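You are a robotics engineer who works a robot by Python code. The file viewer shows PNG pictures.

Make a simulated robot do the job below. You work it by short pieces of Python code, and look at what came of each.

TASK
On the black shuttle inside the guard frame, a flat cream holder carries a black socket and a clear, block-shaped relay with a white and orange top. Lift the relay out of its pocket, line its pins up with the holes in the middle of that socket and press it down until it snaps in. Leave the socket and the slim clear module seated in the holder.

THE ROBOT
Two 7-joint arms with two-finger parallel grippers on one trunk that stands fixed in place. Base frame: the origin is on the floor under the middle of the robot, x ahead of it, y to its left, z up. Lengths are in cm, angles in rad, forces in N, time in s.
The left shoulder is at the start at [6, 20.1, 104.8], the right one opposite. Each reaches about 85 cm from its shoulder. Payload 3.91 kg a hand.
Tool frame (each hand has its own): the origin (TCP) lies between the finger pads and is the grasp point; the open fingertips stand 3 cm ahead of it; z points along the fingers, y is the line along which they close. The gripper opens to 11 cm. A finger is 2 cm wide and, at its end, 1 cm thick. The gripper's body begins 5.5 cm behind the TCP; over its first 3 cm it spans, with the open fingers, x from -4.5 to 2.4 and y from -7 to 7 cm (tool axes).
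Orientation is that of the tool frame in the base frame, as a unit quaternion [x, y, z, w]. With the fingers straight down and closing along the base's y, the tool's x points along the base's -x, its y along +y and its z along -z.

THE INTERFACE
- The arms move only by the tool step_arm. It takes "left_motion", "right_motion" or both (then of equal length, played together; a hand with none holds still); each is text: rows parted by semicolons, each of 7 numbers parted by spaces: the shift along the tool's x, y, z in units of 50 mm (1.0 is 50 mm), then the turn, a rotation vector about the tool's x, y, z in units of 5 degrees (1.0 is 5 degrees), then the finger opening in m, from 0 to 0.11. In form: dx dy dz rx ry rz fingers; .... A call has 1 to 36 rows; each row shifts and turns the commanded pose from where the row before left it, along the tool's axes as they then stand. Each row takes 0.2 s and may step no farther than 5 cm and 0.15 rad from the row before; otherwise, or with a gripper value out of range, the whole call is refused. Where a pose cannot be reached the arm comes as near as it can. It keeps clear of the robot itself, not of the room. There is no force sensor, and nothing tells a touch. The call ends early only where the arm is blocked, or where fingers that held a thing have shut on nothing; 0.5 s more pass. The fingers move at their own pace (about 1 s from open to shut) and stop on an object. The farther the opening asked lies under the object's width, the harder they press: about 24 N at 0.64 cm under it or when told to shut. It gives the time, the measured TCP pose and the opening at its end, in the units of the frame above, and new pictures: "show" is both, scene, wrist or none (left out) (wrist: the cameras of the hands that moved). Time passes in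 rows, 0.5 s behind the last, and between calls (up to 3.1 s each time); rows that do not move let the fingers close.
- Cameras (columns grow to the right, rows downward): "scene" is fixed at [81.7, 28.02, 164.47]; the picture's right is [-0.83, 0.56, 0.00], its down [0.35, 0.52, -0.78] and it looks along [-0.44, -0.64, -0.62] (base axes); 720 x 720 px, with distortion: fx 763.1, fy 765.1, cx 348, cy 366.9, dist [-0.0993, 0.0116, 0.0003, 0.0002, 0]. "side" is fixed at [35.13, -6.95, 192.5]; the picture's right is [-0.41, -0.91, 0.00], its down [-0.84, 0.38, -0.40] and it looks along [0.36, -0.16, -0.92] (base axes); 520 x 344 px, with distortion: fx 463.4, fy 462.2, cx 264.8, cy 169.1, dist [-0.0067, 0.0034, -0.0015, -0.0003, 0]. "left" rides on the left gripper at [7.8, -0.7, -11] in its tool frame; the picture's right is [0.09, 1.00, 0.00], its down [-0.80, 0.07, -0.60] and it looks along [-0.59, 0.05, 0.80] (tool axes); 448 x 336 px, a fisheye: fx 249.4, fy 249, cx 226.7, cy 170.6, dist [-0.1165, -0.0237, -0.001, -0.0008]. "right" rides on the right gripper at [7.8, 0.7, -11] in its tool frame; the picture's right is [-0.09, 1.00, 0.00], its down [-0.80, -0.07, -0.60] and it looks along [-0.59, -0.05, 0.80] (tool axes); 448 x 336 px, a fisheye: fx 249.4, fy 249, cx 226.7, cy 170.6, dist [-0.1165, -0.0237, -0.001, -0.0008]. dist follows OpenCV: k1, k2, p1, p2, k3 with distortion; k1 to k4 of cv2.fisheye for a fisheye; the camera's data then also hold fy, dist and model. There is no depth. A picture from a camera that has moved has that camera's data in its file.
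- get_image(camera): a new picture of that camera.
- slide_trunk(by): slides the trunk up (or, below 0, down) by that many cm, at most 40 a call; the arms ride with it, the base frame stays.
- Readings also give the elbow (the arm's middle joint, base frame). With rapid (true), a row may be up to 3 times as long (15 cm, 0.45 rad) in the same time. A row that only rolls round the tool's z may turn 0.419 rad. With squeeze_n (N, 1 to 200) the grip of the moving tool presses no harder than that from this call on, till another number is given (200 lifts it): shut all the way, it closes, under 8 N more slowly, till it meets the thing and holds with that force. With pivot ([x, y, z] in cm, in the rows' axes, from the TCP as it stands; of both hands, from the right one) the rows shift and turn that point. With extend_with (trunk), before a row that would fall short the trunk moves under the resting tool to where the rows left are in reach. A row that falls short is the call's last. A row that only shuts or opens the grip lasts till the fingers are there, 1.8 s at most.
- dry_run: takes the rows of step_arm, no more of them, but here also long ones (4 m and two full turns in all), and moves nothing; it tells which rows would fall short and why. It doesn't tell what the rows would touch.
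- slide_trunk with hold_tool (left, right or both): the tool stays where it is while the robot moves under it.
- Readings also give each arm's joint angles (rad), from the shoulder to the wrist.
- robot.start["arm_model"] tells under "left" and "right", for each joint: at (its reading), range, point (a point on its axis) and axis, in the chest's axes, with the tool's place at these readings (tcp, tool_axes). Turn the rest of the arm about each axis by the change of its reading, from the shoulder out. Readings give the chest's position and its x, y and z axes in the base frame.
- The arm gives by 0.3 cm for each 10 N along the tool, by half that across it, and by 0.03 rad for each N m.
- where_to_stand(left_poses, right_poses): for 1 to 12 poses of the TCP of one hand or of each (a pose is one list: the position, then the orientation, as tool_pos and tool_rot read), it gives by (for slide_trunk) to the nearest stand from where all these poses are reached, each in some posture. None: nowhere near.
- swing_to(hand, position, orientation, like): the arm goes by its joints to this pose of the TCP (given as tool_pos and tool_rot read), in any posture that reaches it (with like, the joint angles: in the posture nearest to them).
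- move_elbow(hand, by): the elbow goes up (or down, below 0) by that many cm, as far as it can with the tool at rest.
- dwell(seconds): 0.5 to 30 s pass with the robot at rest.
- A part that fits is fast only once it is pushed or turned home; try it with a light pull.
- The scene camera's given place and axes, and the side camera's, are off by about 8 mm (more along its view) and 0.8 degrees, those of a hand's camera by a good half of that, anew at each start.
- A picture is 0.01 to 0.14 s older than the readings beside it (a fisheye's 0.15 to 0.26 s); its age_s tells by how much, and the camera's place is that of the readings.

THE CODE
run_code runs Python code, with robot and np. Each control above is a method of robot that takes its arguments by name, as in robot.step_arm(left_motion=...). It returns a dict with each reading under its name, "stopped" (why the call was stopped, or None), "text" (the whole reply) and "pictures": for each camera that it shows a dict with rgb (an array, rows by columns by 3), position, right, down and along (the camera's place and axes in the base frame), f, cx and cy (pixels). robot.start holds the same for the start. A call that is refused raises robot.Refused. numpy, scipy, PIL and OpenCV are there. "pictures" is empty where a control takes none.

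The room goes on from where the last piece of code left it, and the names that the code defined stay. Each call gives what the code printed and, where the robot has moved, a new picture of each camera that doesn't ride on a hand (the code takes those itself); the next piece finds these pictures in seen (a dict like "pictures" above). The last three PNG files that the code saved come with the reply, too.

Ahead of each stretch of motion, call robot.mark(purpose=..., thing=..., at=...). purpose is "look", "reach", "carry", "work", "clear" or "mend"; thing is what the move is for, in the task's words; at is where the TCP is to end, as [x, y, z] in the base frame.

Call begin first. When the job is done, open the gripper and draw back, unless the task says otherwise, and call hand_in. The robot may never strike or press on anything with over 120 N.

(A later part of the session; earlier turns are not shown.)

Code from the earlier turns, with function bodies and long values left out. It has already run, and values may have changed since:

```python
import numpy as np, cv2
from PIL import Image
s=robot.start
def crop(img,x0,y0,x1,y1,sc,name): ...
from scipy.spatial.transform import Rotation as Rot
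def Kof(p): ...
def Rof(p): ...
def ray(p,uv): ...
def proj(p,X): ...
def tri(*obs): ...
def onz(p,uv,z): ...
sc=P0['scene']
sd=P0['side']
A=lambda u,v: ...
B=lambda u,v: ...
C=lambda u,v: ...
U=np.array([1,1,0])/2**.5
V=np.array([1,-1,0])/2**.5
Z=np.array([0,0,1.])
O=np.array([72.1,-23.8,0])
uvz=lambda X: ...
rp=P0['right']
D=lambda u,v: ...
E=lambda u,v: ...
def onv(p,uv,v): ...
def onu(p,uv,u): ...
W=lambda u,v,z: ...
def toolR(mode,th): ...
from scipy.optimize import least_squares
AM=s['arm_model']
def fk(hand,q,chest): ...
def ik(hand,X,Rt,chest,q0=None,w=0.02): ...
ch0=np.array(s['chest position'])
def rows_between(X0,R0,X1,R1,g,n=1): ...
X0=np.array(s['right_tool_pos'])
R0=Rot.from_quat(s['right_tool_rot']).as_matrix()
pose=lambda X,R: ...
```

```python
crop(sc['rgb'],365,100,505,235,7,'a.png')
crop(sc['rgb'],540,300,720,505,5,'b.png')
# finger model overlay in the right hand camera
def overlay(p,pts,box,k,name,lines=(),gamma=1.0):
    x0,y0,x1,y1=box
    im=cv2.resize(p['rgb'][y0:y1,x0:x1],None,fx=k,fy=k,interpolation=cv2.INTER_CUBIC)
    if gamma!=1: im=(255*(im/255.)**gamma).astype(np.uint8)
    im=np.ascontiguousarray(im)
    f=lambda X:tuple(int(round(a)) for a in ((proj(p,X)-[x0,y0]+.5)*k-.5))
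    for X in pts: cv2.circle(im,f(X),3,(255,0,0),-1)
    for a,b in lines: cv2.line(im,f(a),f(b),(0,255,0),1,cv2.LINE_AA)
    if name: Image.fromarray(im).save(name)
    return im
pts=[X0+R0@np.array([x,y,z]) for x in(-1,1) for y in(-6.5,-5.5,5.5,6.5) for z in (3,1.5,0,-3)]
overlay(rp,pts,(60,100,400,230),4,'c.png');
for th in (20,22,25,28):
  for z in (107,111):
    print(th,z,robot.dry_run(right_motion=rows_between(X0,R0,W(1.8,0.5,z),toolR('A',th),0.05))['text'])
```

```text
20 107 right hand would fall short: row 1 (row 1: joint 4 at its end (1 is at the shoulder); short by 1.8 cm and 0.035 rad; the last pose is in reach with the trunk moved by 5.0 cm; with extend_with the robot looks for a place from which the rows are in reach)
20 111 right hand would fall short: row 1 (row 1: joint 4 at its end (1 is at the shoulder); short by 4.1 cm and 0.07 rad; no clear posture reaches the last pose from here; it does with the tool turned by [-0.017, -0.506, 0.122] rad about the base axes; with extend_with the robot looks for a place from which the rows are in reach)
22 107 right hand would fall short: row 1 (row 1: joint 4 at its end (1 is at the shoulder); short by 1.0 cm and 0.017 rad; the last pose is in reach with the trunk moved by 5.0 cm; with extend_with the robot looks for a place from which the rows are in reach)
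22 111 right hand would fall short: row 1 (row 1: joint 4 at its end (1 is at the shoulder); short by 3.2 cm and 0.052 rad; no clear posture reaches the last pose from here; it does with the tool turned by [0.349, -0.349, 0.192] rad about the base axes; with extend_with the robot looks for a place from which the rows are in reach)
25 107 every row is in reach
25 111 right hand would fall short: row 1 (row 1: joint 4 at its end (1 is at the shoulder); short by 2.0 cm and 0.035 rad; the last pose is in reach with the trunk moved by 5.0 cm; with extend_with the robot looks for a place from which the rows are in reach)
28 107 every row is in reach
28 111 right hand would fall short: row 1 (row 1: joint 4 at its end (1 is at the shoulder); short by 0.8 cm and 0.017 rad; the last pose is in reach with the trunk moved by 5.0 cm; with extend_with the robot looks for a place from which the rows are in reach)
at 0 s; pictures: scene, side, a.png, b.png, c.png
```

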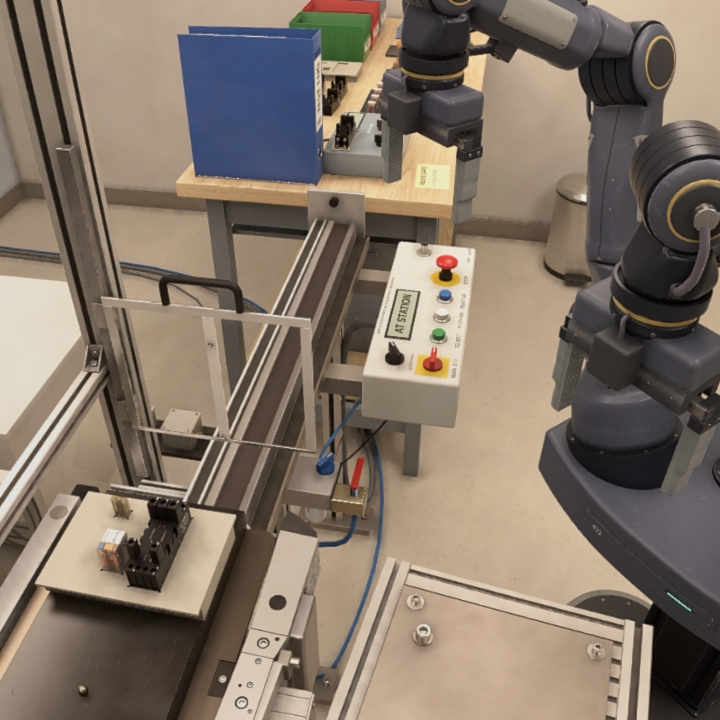

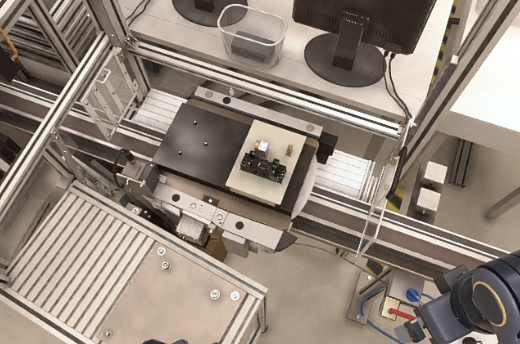

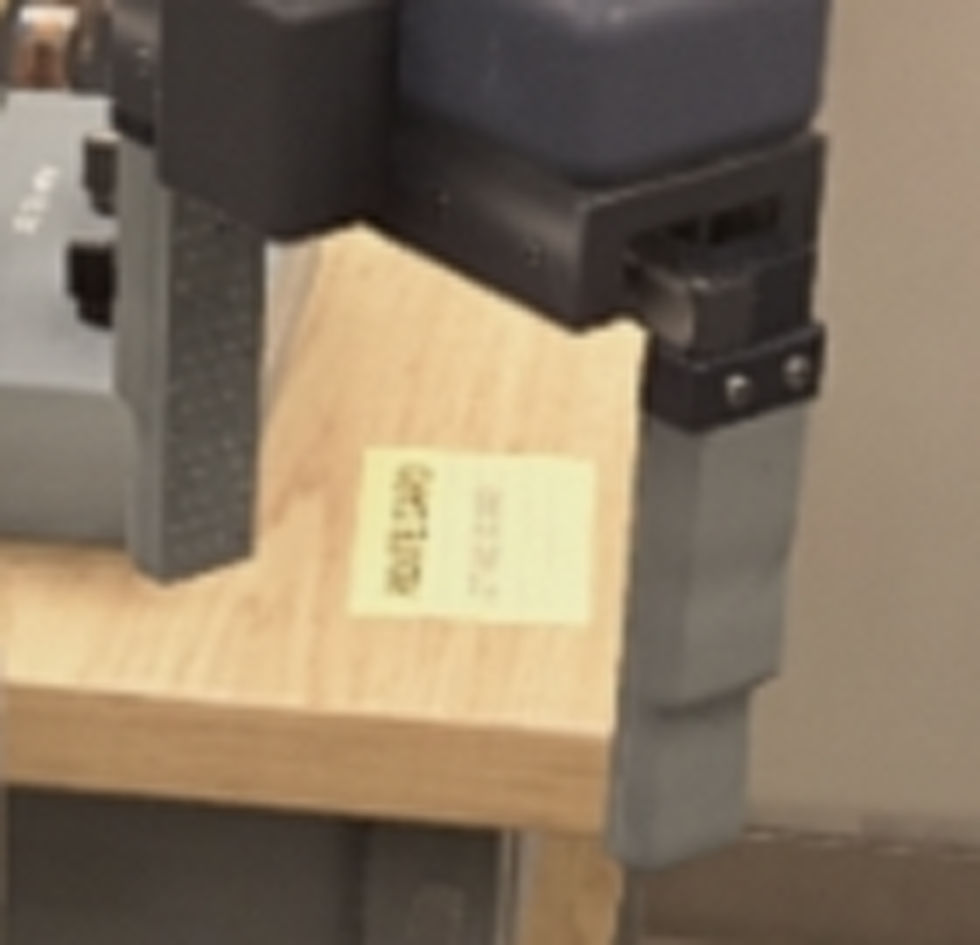

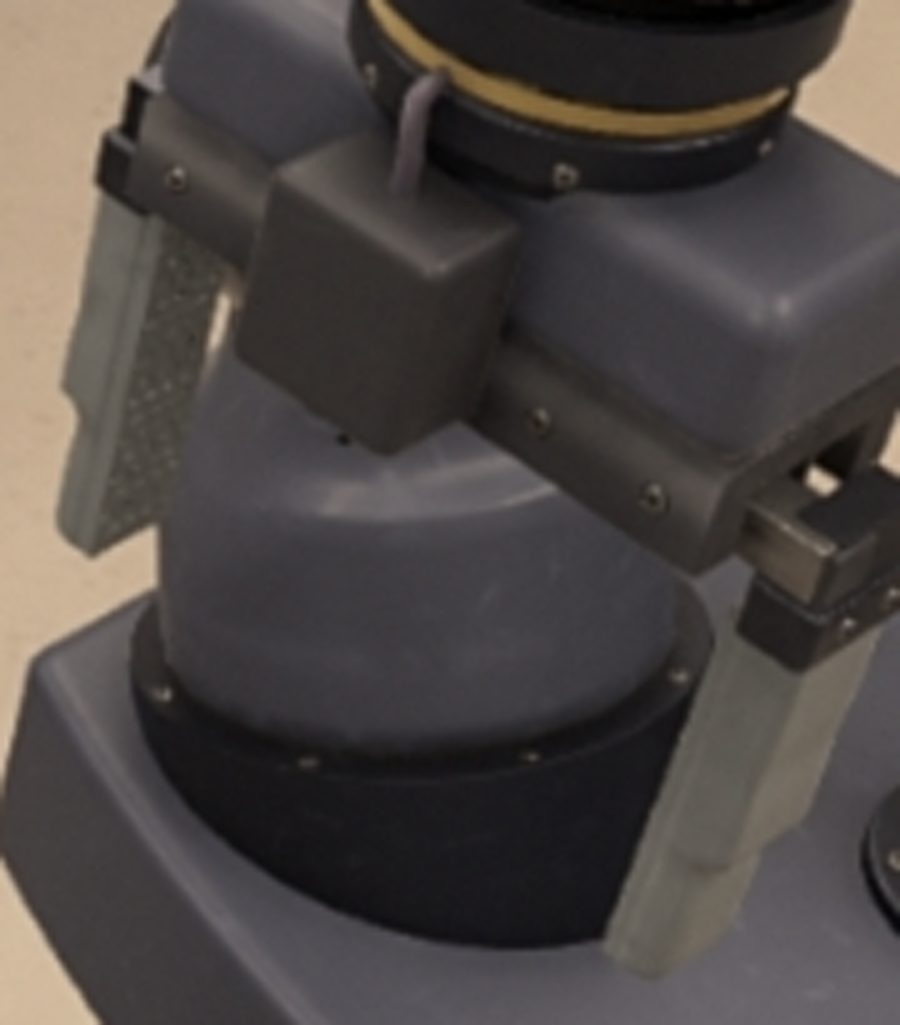

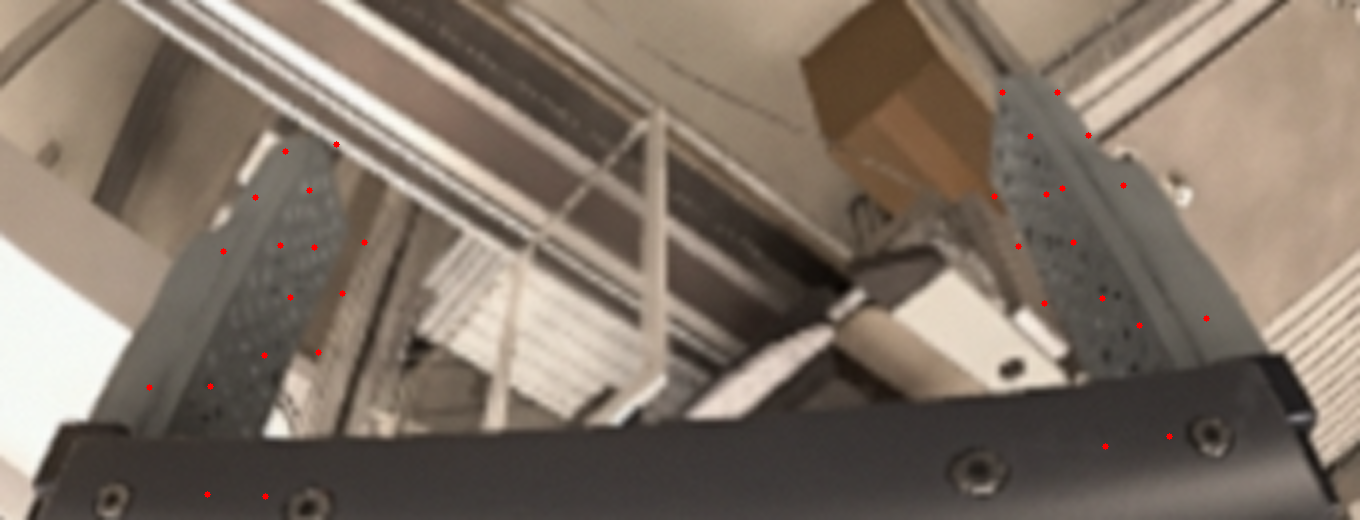

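```python
from scipy.spatial.transform import Slerp
def rows_path(X0,R0,Xs,Rs,gs):
    out=[];X=X0;R=R0
    for X1,R1,g in zip(Xs,Rs,gs):
        d=R.T@(X1-X)/5;rv=np.degrees(Rot.from_matrix(R.T@R1).as_rotvec())/5
        out.append(' '.join('%.5f'%x for x in [*d,*rv,g]));X=X1;R=R1
    return ';'.join(out)
def bez(P,t):
    P=[np.array(p,float) for p in P]
    while len(P)>1:P=[a*(1-t)+b*t for a,b in zip(P,P[1:])]
    return P[0]
def plan(ctrl,R1,g1,n):
    ts=np.arange(1,n+1)/n;ts=0.25*ts+0.75*(3*ts**2-2*ts**3);ts[-1]=1
    sl=Slerp([0,1],Rot.from_matrix([cmd['R'],R1]))
    return rows_path(cmd['X'],cmd['R'],[bez([cmd['X']]+list(ctrl),t) for t in ts],[sl(t).as_matrix() for t in ts],[cmd['g']+(g1-cmd['g'])*t for t in ts])
LOG=[]
def report(r):
    X=np.array(r['right_tool_pos']);R=Rot.from_quat(r['right_tool_rot']).as_matrix()
    print('stopped',r['stopped'],'| uvz',uvz(X),'cmd',uvz(cmd['X']),'rot err(deg,tool)',np.degrees(Rot.from_matrix(cmd['R'].T@R).as_rotvec()).round(2),'w',r['right_width'],'q',r['right_joint angles'],'chest',r.get('chest position'))
def go(ctrl,R1,g1,n,**kw):
    rows=plan(ctrl,R1,g1,n)
    r=robot.step_arm(right_motion=rows,**kw)
    cmd.update(X=np.array(ctrl[-1],float),R=R1,g=g1);report(r)
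    g=robot.get_image(camera='right');r['pic']=g['pictures']['right'];r['cmd']=dict(cmd);LOG.append(r);return r
cmd=dict(X=X0.copy(),R=R0.copy(),g=0.11)
RA=toolR('A',40)
T1=W(0.5,-6.5,115.5)
ctrl=[np.array([52,-17,128.]),T1]
d=robot.dry_run(right_motion=plan(ctrl,RA,0.046,16))['text'];print(d)
if 'every row' in d:
    robot.mark(purpose='reach',thing='relay',at=[float(x) for x in W(1.85,0.2,107.6)])
    r=go(ctrl,RA,0.046,16)
    crop(r['pic']['rgb'],0,0,448,336,2.5,'a.png')
    crop(r['pic']['rgb'],140,10,300,130,8,'b.png')
```

```text
every row is in reach
stopped None | uvz [  0.54  -6.55 115.44] cmd [  0.5  -6.5 115.5] rot err(deg,tool) [ 0.04 -0.13  0.2 ] w 4.57 q [-0.148, 0.852, 0.517, 0.826, -1.356, 1.499, 1.271] chest [0.2, -0.08, 104.74]
at 4 s; pictures: scene, side, a.png, b.png
```

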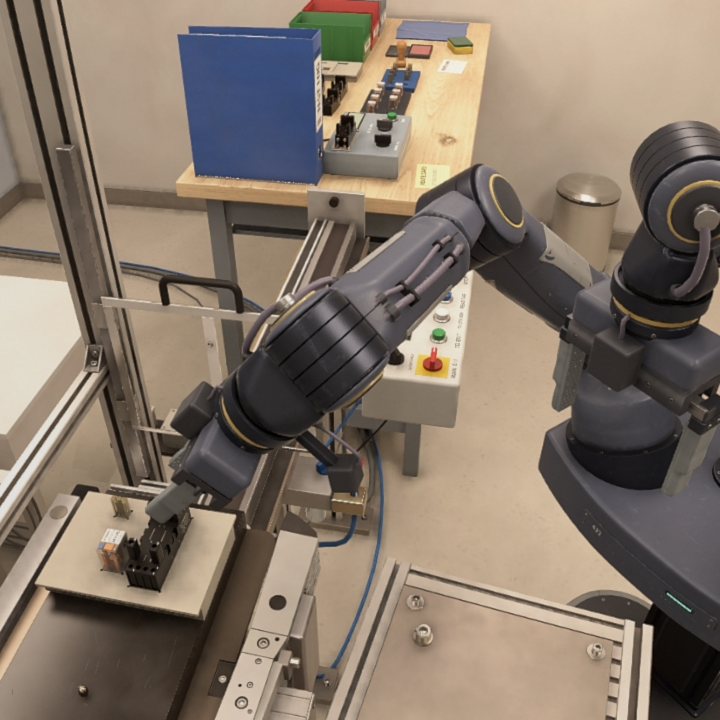

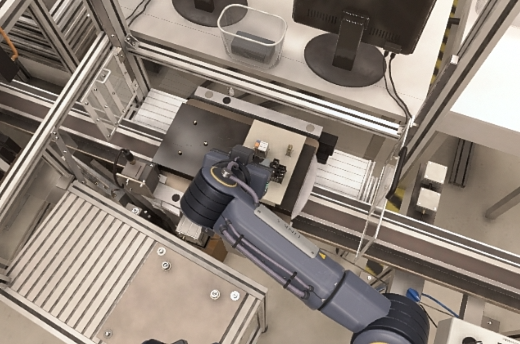

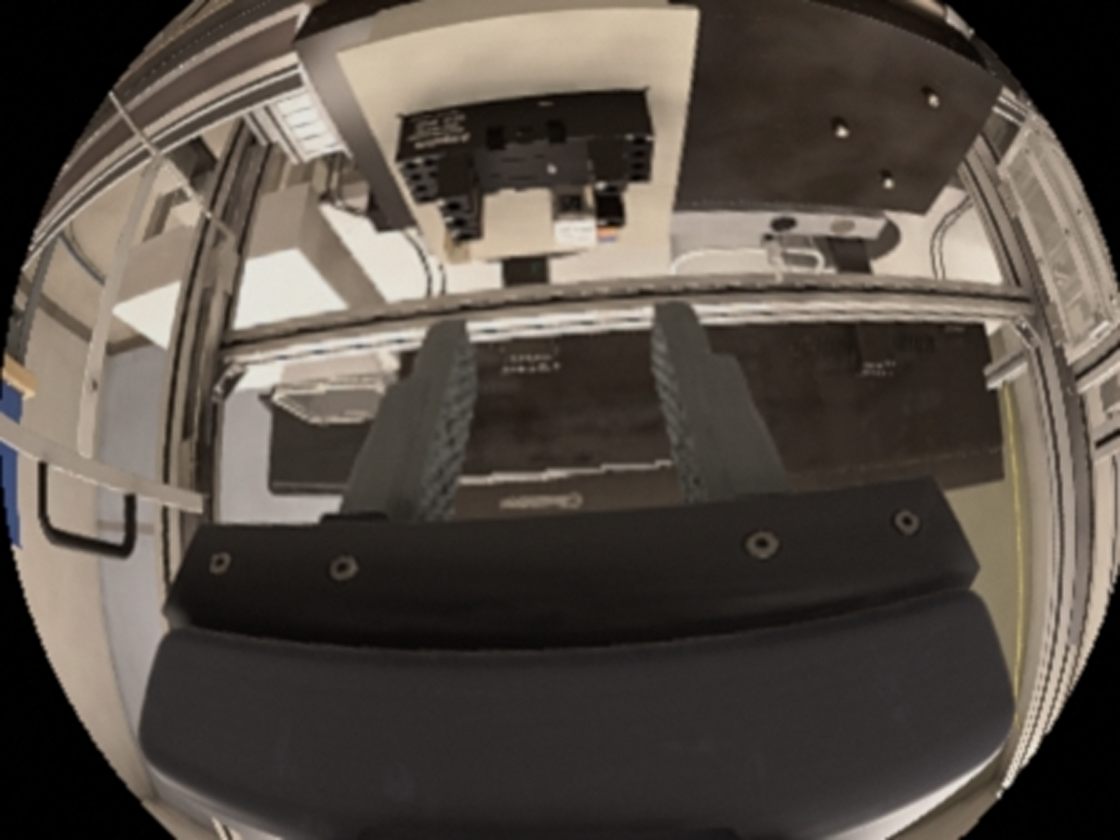

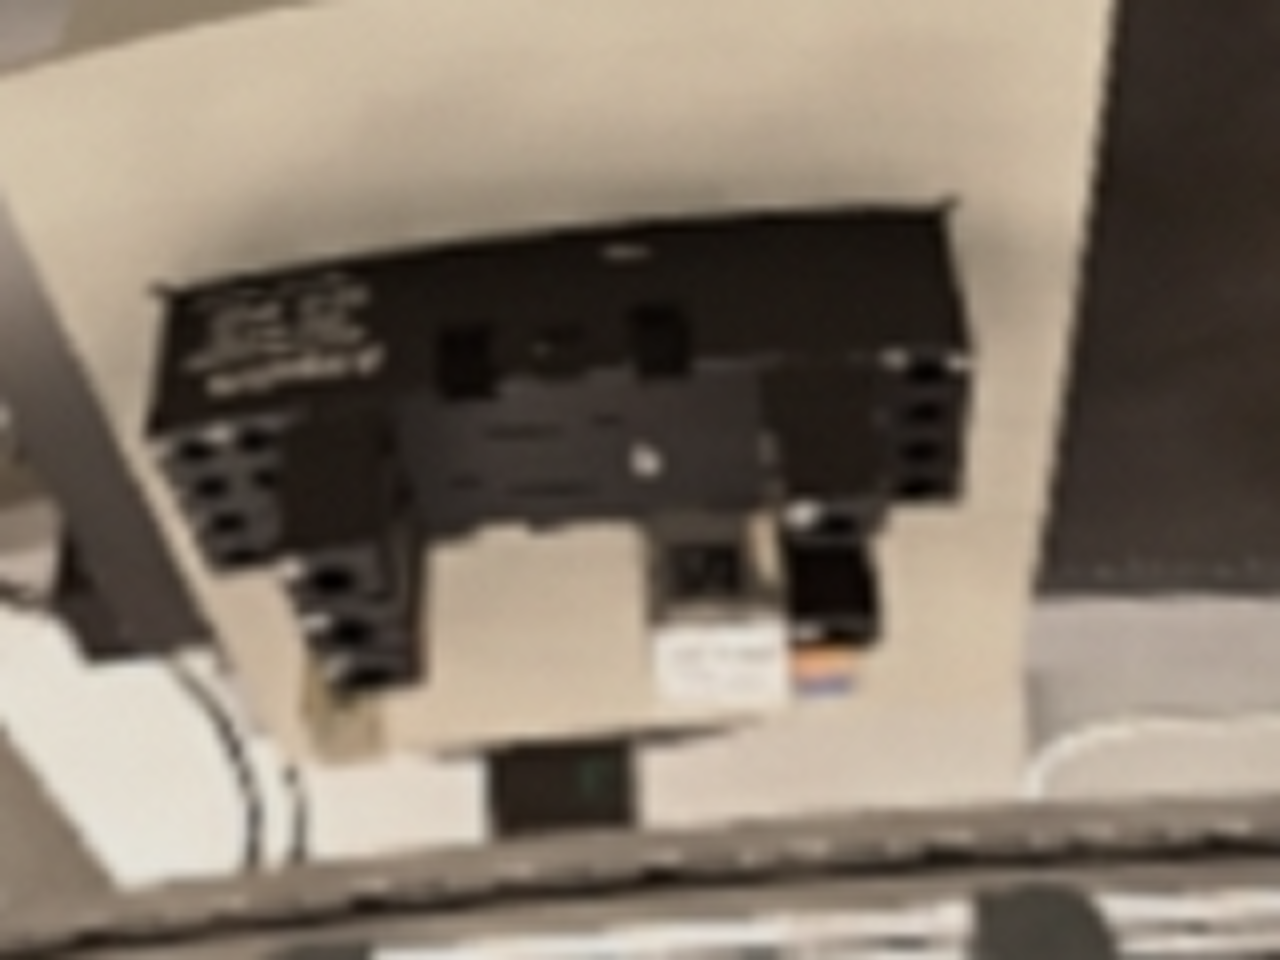

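```python
p1=LOG[-1]['pic'];sc1=seen['scene'];sd1=seen['side']
p1b=robot.get_image(camera='right');print(p1b['text']);p1b=p1b['pictures']['right']
print(np.std(p1['rgb'].astype(float)-p1b['rgb']),p1['position'],p1b['position'])
def boxlines(u0,u1,v0,v1,z0,z1):
    L=[]
    for z in(z0,z1):
        c=[W(u0,v0,z),W(u1,v0,z),W(u1,v1,z),W(u0,v1,z)];L+=[(c[i],c[(i+1)%4]) for i in range(4)]
    L+=[(W(u,v,z0),W(u,v,z1)) for u in(u0,u1) for v in(v0,v1)];return L
overlay(p1,[W(a*6.1,b*8.4,102.55) for a in(-1,1) for b in(-1,1)]+[W(4.47,-4.1,102.55),W(-4.8,-4.1,102.55)],(125,0,295,120),8,'a.png',boxlines(.45,3.25,.45,2.6,102.55,105.8)+boxlines(-4.7,4.35,-4,-1,102.55,105.15),gamma=0.7);
crop(sc1['rgb'],315,40,440,180,8,'b.png')
```

```text
taken
3.6058471932580622 [ 59.01  -8.93 118.95] [ 59.01  -8.93 118.95]
at 4 s; pictures: a.png, b.png
```

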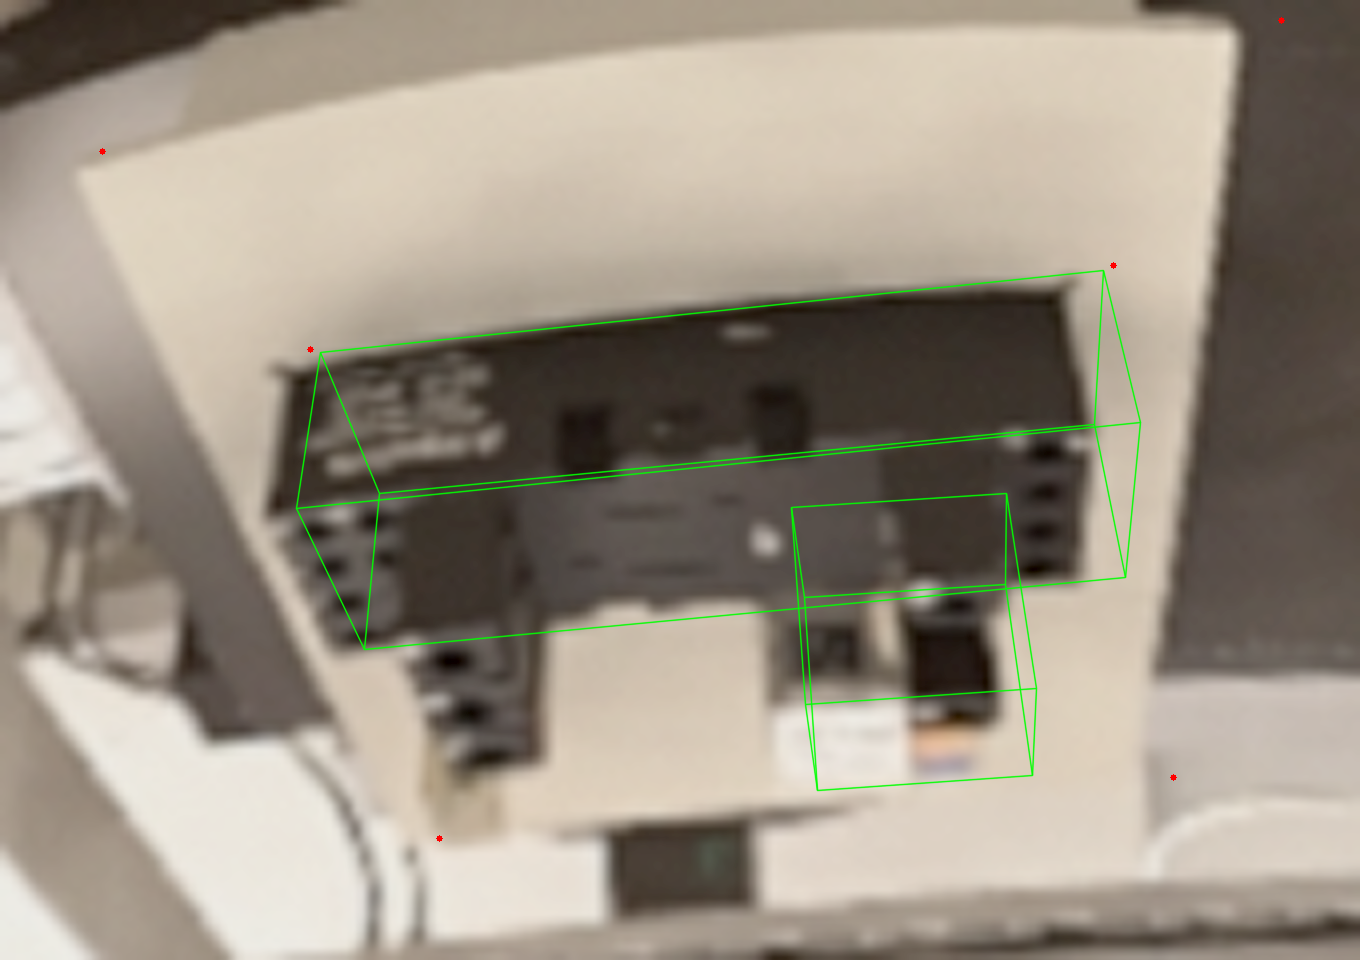

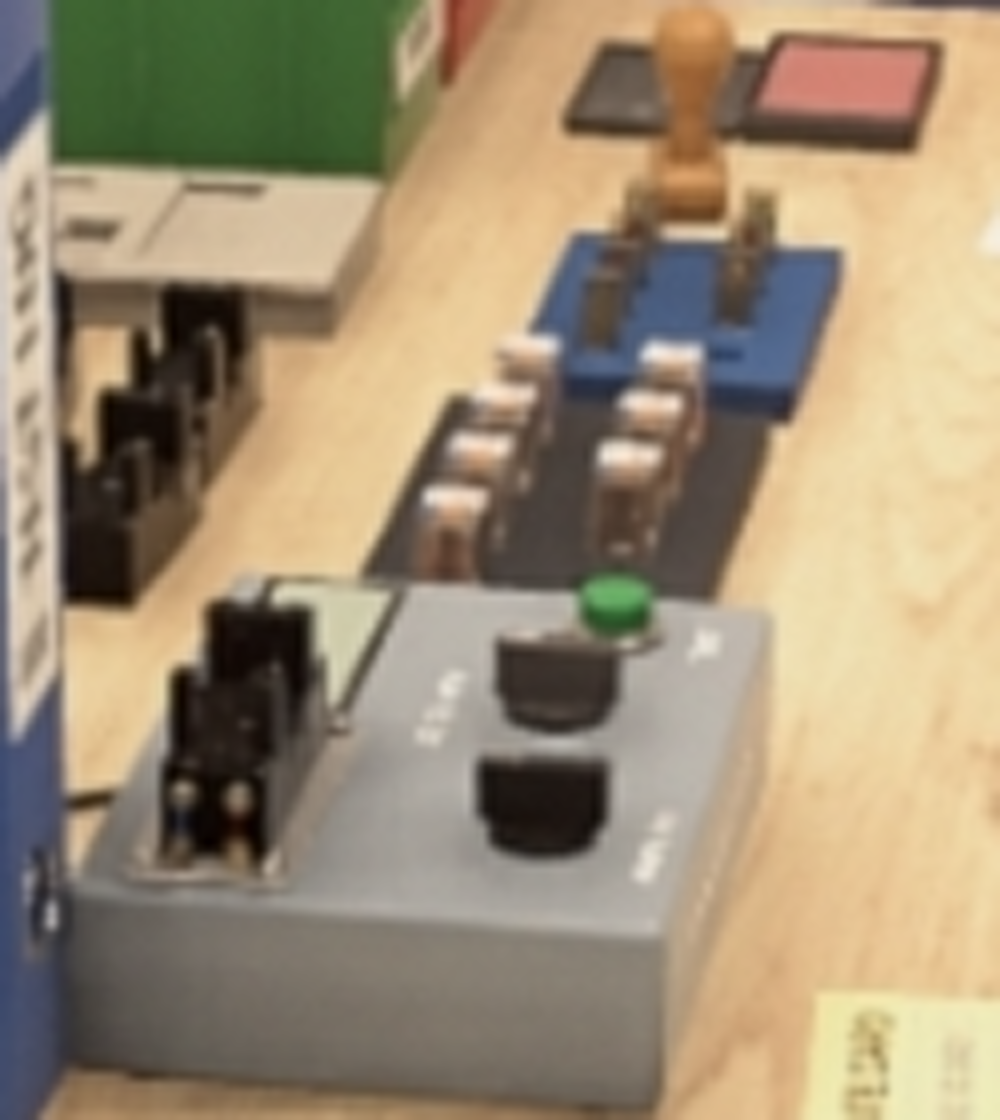

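```python
def avg(cam,n=8):
    ps=[robot.get_image(camera=cam)['pictures'][cam] for i in range(n)]
    p=dict(ps[-1]);p['fl']=np.mean([a['rgb'].astype(np.float32) for a in ps],0);p['rgb']=np.clip(p['fl']+.5,0,255).astype(np.uint8);return p
ST=[]
def station(r):
    d=dict(X=np.array(r['right_tool_pos']),R=Rot.from_quat(r['right_tool_rot']).as_matrix(),w=r['right_width'],cmd=dict(cmd),h=avg('right'),sc=avg('scene',3),sd=avg('side',3),r=r);ST.append(d);return d
station(LOG[-1])
T2=W(1.5,-0.4,111.8)
d=robot.dry_run(right_motion=plan([T2],RA,0.046,6))['text'];print(d)
if 'every row' in d:
    r=go([T2],RA,0.046,6);st=station(r)
    crop(st['h']['rgb'],0,0,448,336,2.5,'a.png')
    overlay(st['h'],[],(100,0,290,150),7,'b.png',gamma=0.6)
    overlay(st['sc'],[],(60,440,230,610),6,'c.png',gamma=0.8)
```

```text
every row is in reach
stopped None | uvz [  1.52  -0.56 112.03] cmd [  1.5  -0.4 111.8] rot err(deg,tool) [ 0.04 -0.13  0.2 ] w 4.57 q [-0.11, 0.993, 0.483, 0.609, -1.363, 1.415, 1.143] chest [0.21, -0.09, 104.74]
at 6 s; pictures: scene, side, a.png, b.png, c.png
```

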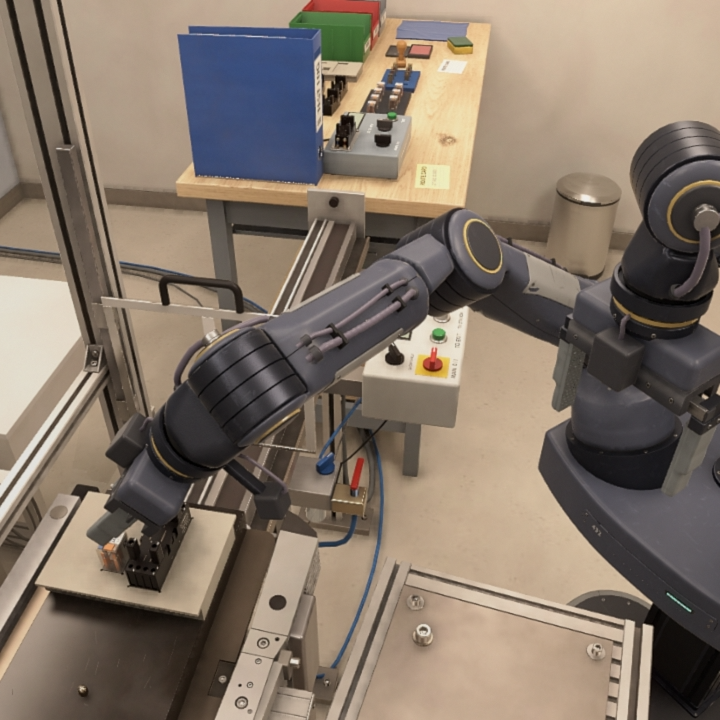

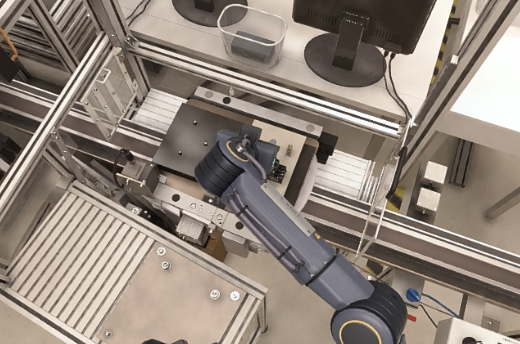

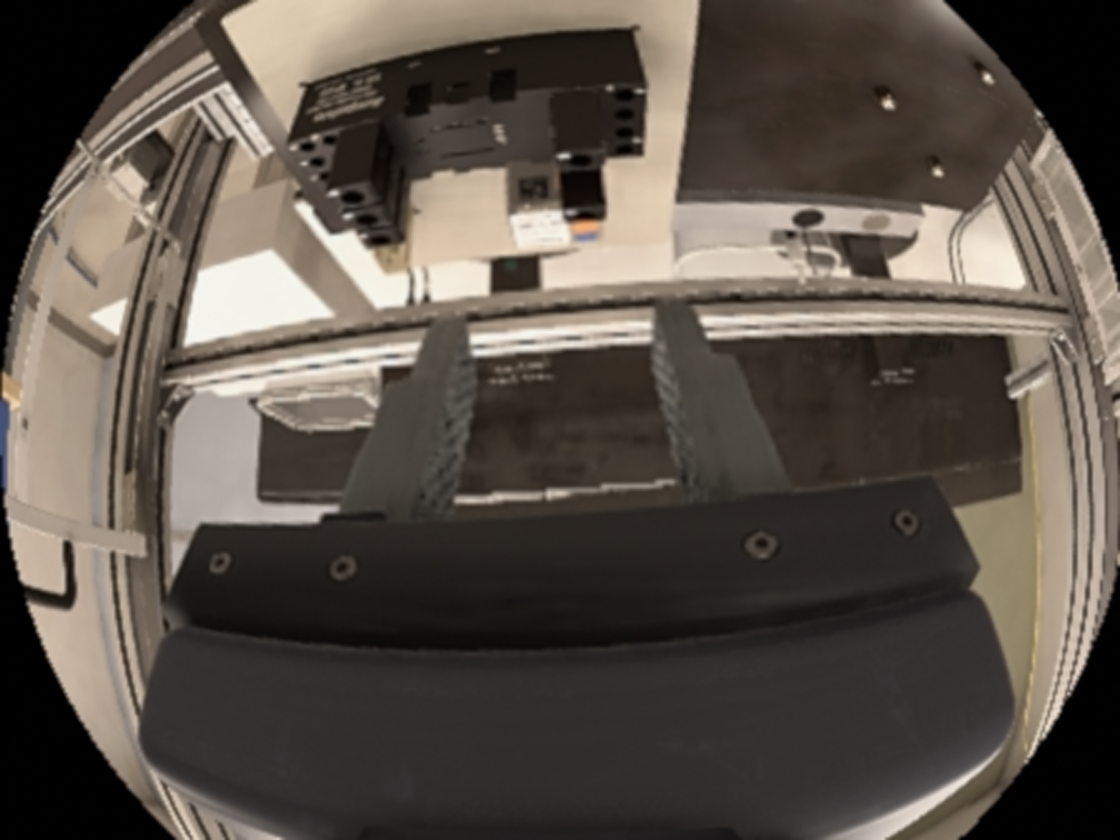

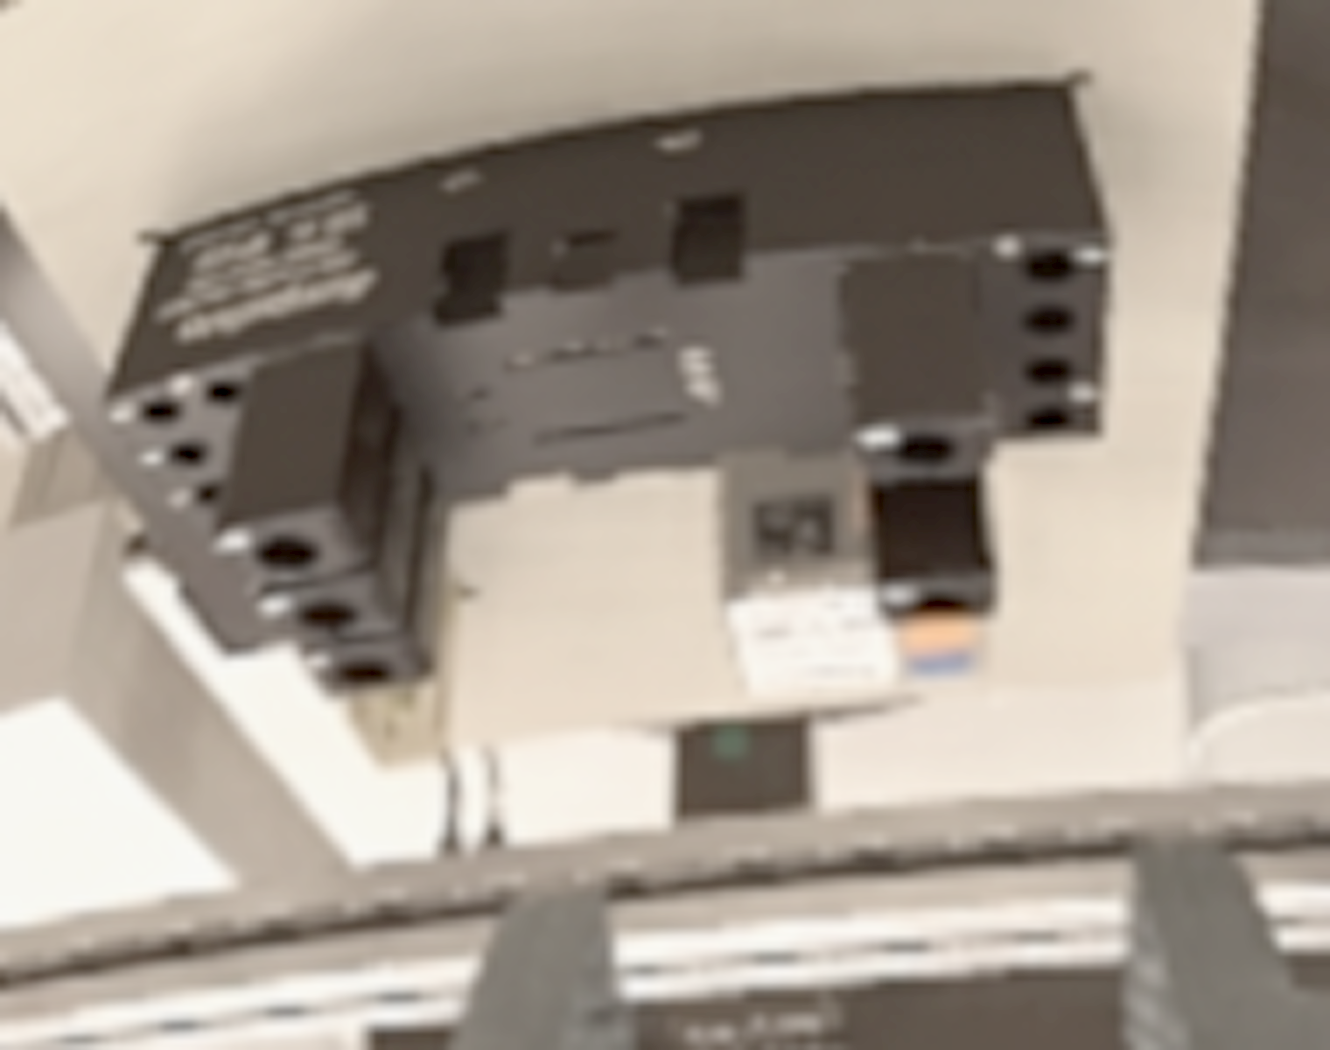

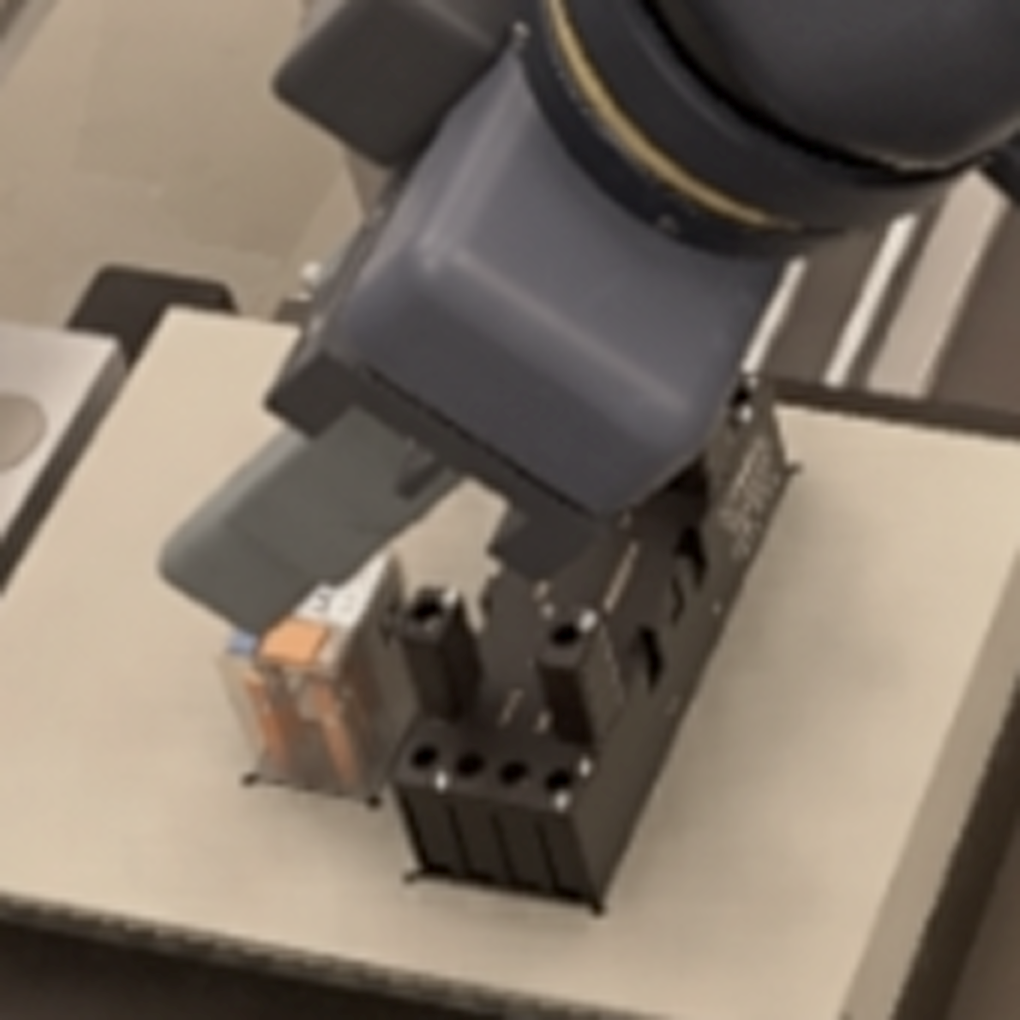

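```python
h2=avg('right',12);print(h2['position'],ST[1]['h']['position'],LOG[1]['pic']['position'])
print(np.abs(h2['fl']-ST[1]['h']['fl']).mean(), cv2.phaseCorrelate(h2['fl'][:120,100:300].mean(2).astype(np.float64),ST[1]['h']['fl'][:120,100:300].mean(2).astype(np.float64)))
for st in ST:
    print(st['R'].T@(st['h']['position']-st['X']),(st['R'].T@Rof(st['h'])).round(4).T)
print(R0.T@(rp['position']-X0),(R0.T@Rof(rp)).round(4).T)
overlay(h2,[],(140,105,310,215),8,'a.png',gamma=0.6);
a=overlay(rp,[],(95,115,165,215),10,None,gamma=0.8);b=overlay(rp,[],(295,105,365,205),10,None,gamma=0.8)
Image.fromarray(np.hstack([a,b])).save('b.png')
overlay(ST[0]['h'],[],(125,0,295,120),8,'c.png',gamma=0.7);
```

```text
[ 63.83 -12.67 115.49] [ 63.83 -12.67 115.49] [ 63.83 -12.67 115.49]
1.0242794 ((0.009773421227066592, -0.0012285431941521097), 0.9987814134867821)
[  7.84535042   0.67971638 -11.2016366 ] [[-8.630e-02  9.963e-01  5.000e-04]
 [-8.028e-01 -6.920e-02 -5.923e-01]
 [-5.900e-01 -5.150e-02  8.058e-01]]
[  7.83358902   0.46767297 -11.12680839] [[-8.730e-02  9.962e-01 -8.000e-04]
 [-8.002e-01 -7.060e-02 -5.956e-01]
 [-5.934e-01 -5.130e-02  8.033e-01]]
[  7.9218828    0.7018828  -10.93279623] [[-0.0879  0.9961  0.0017]
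 [-0.7997 -0.0695 -0.5963]
 [-0.5939 -0.0537  0.8027]]
at 6 s; pictures: a.png, b.png, c.png
```

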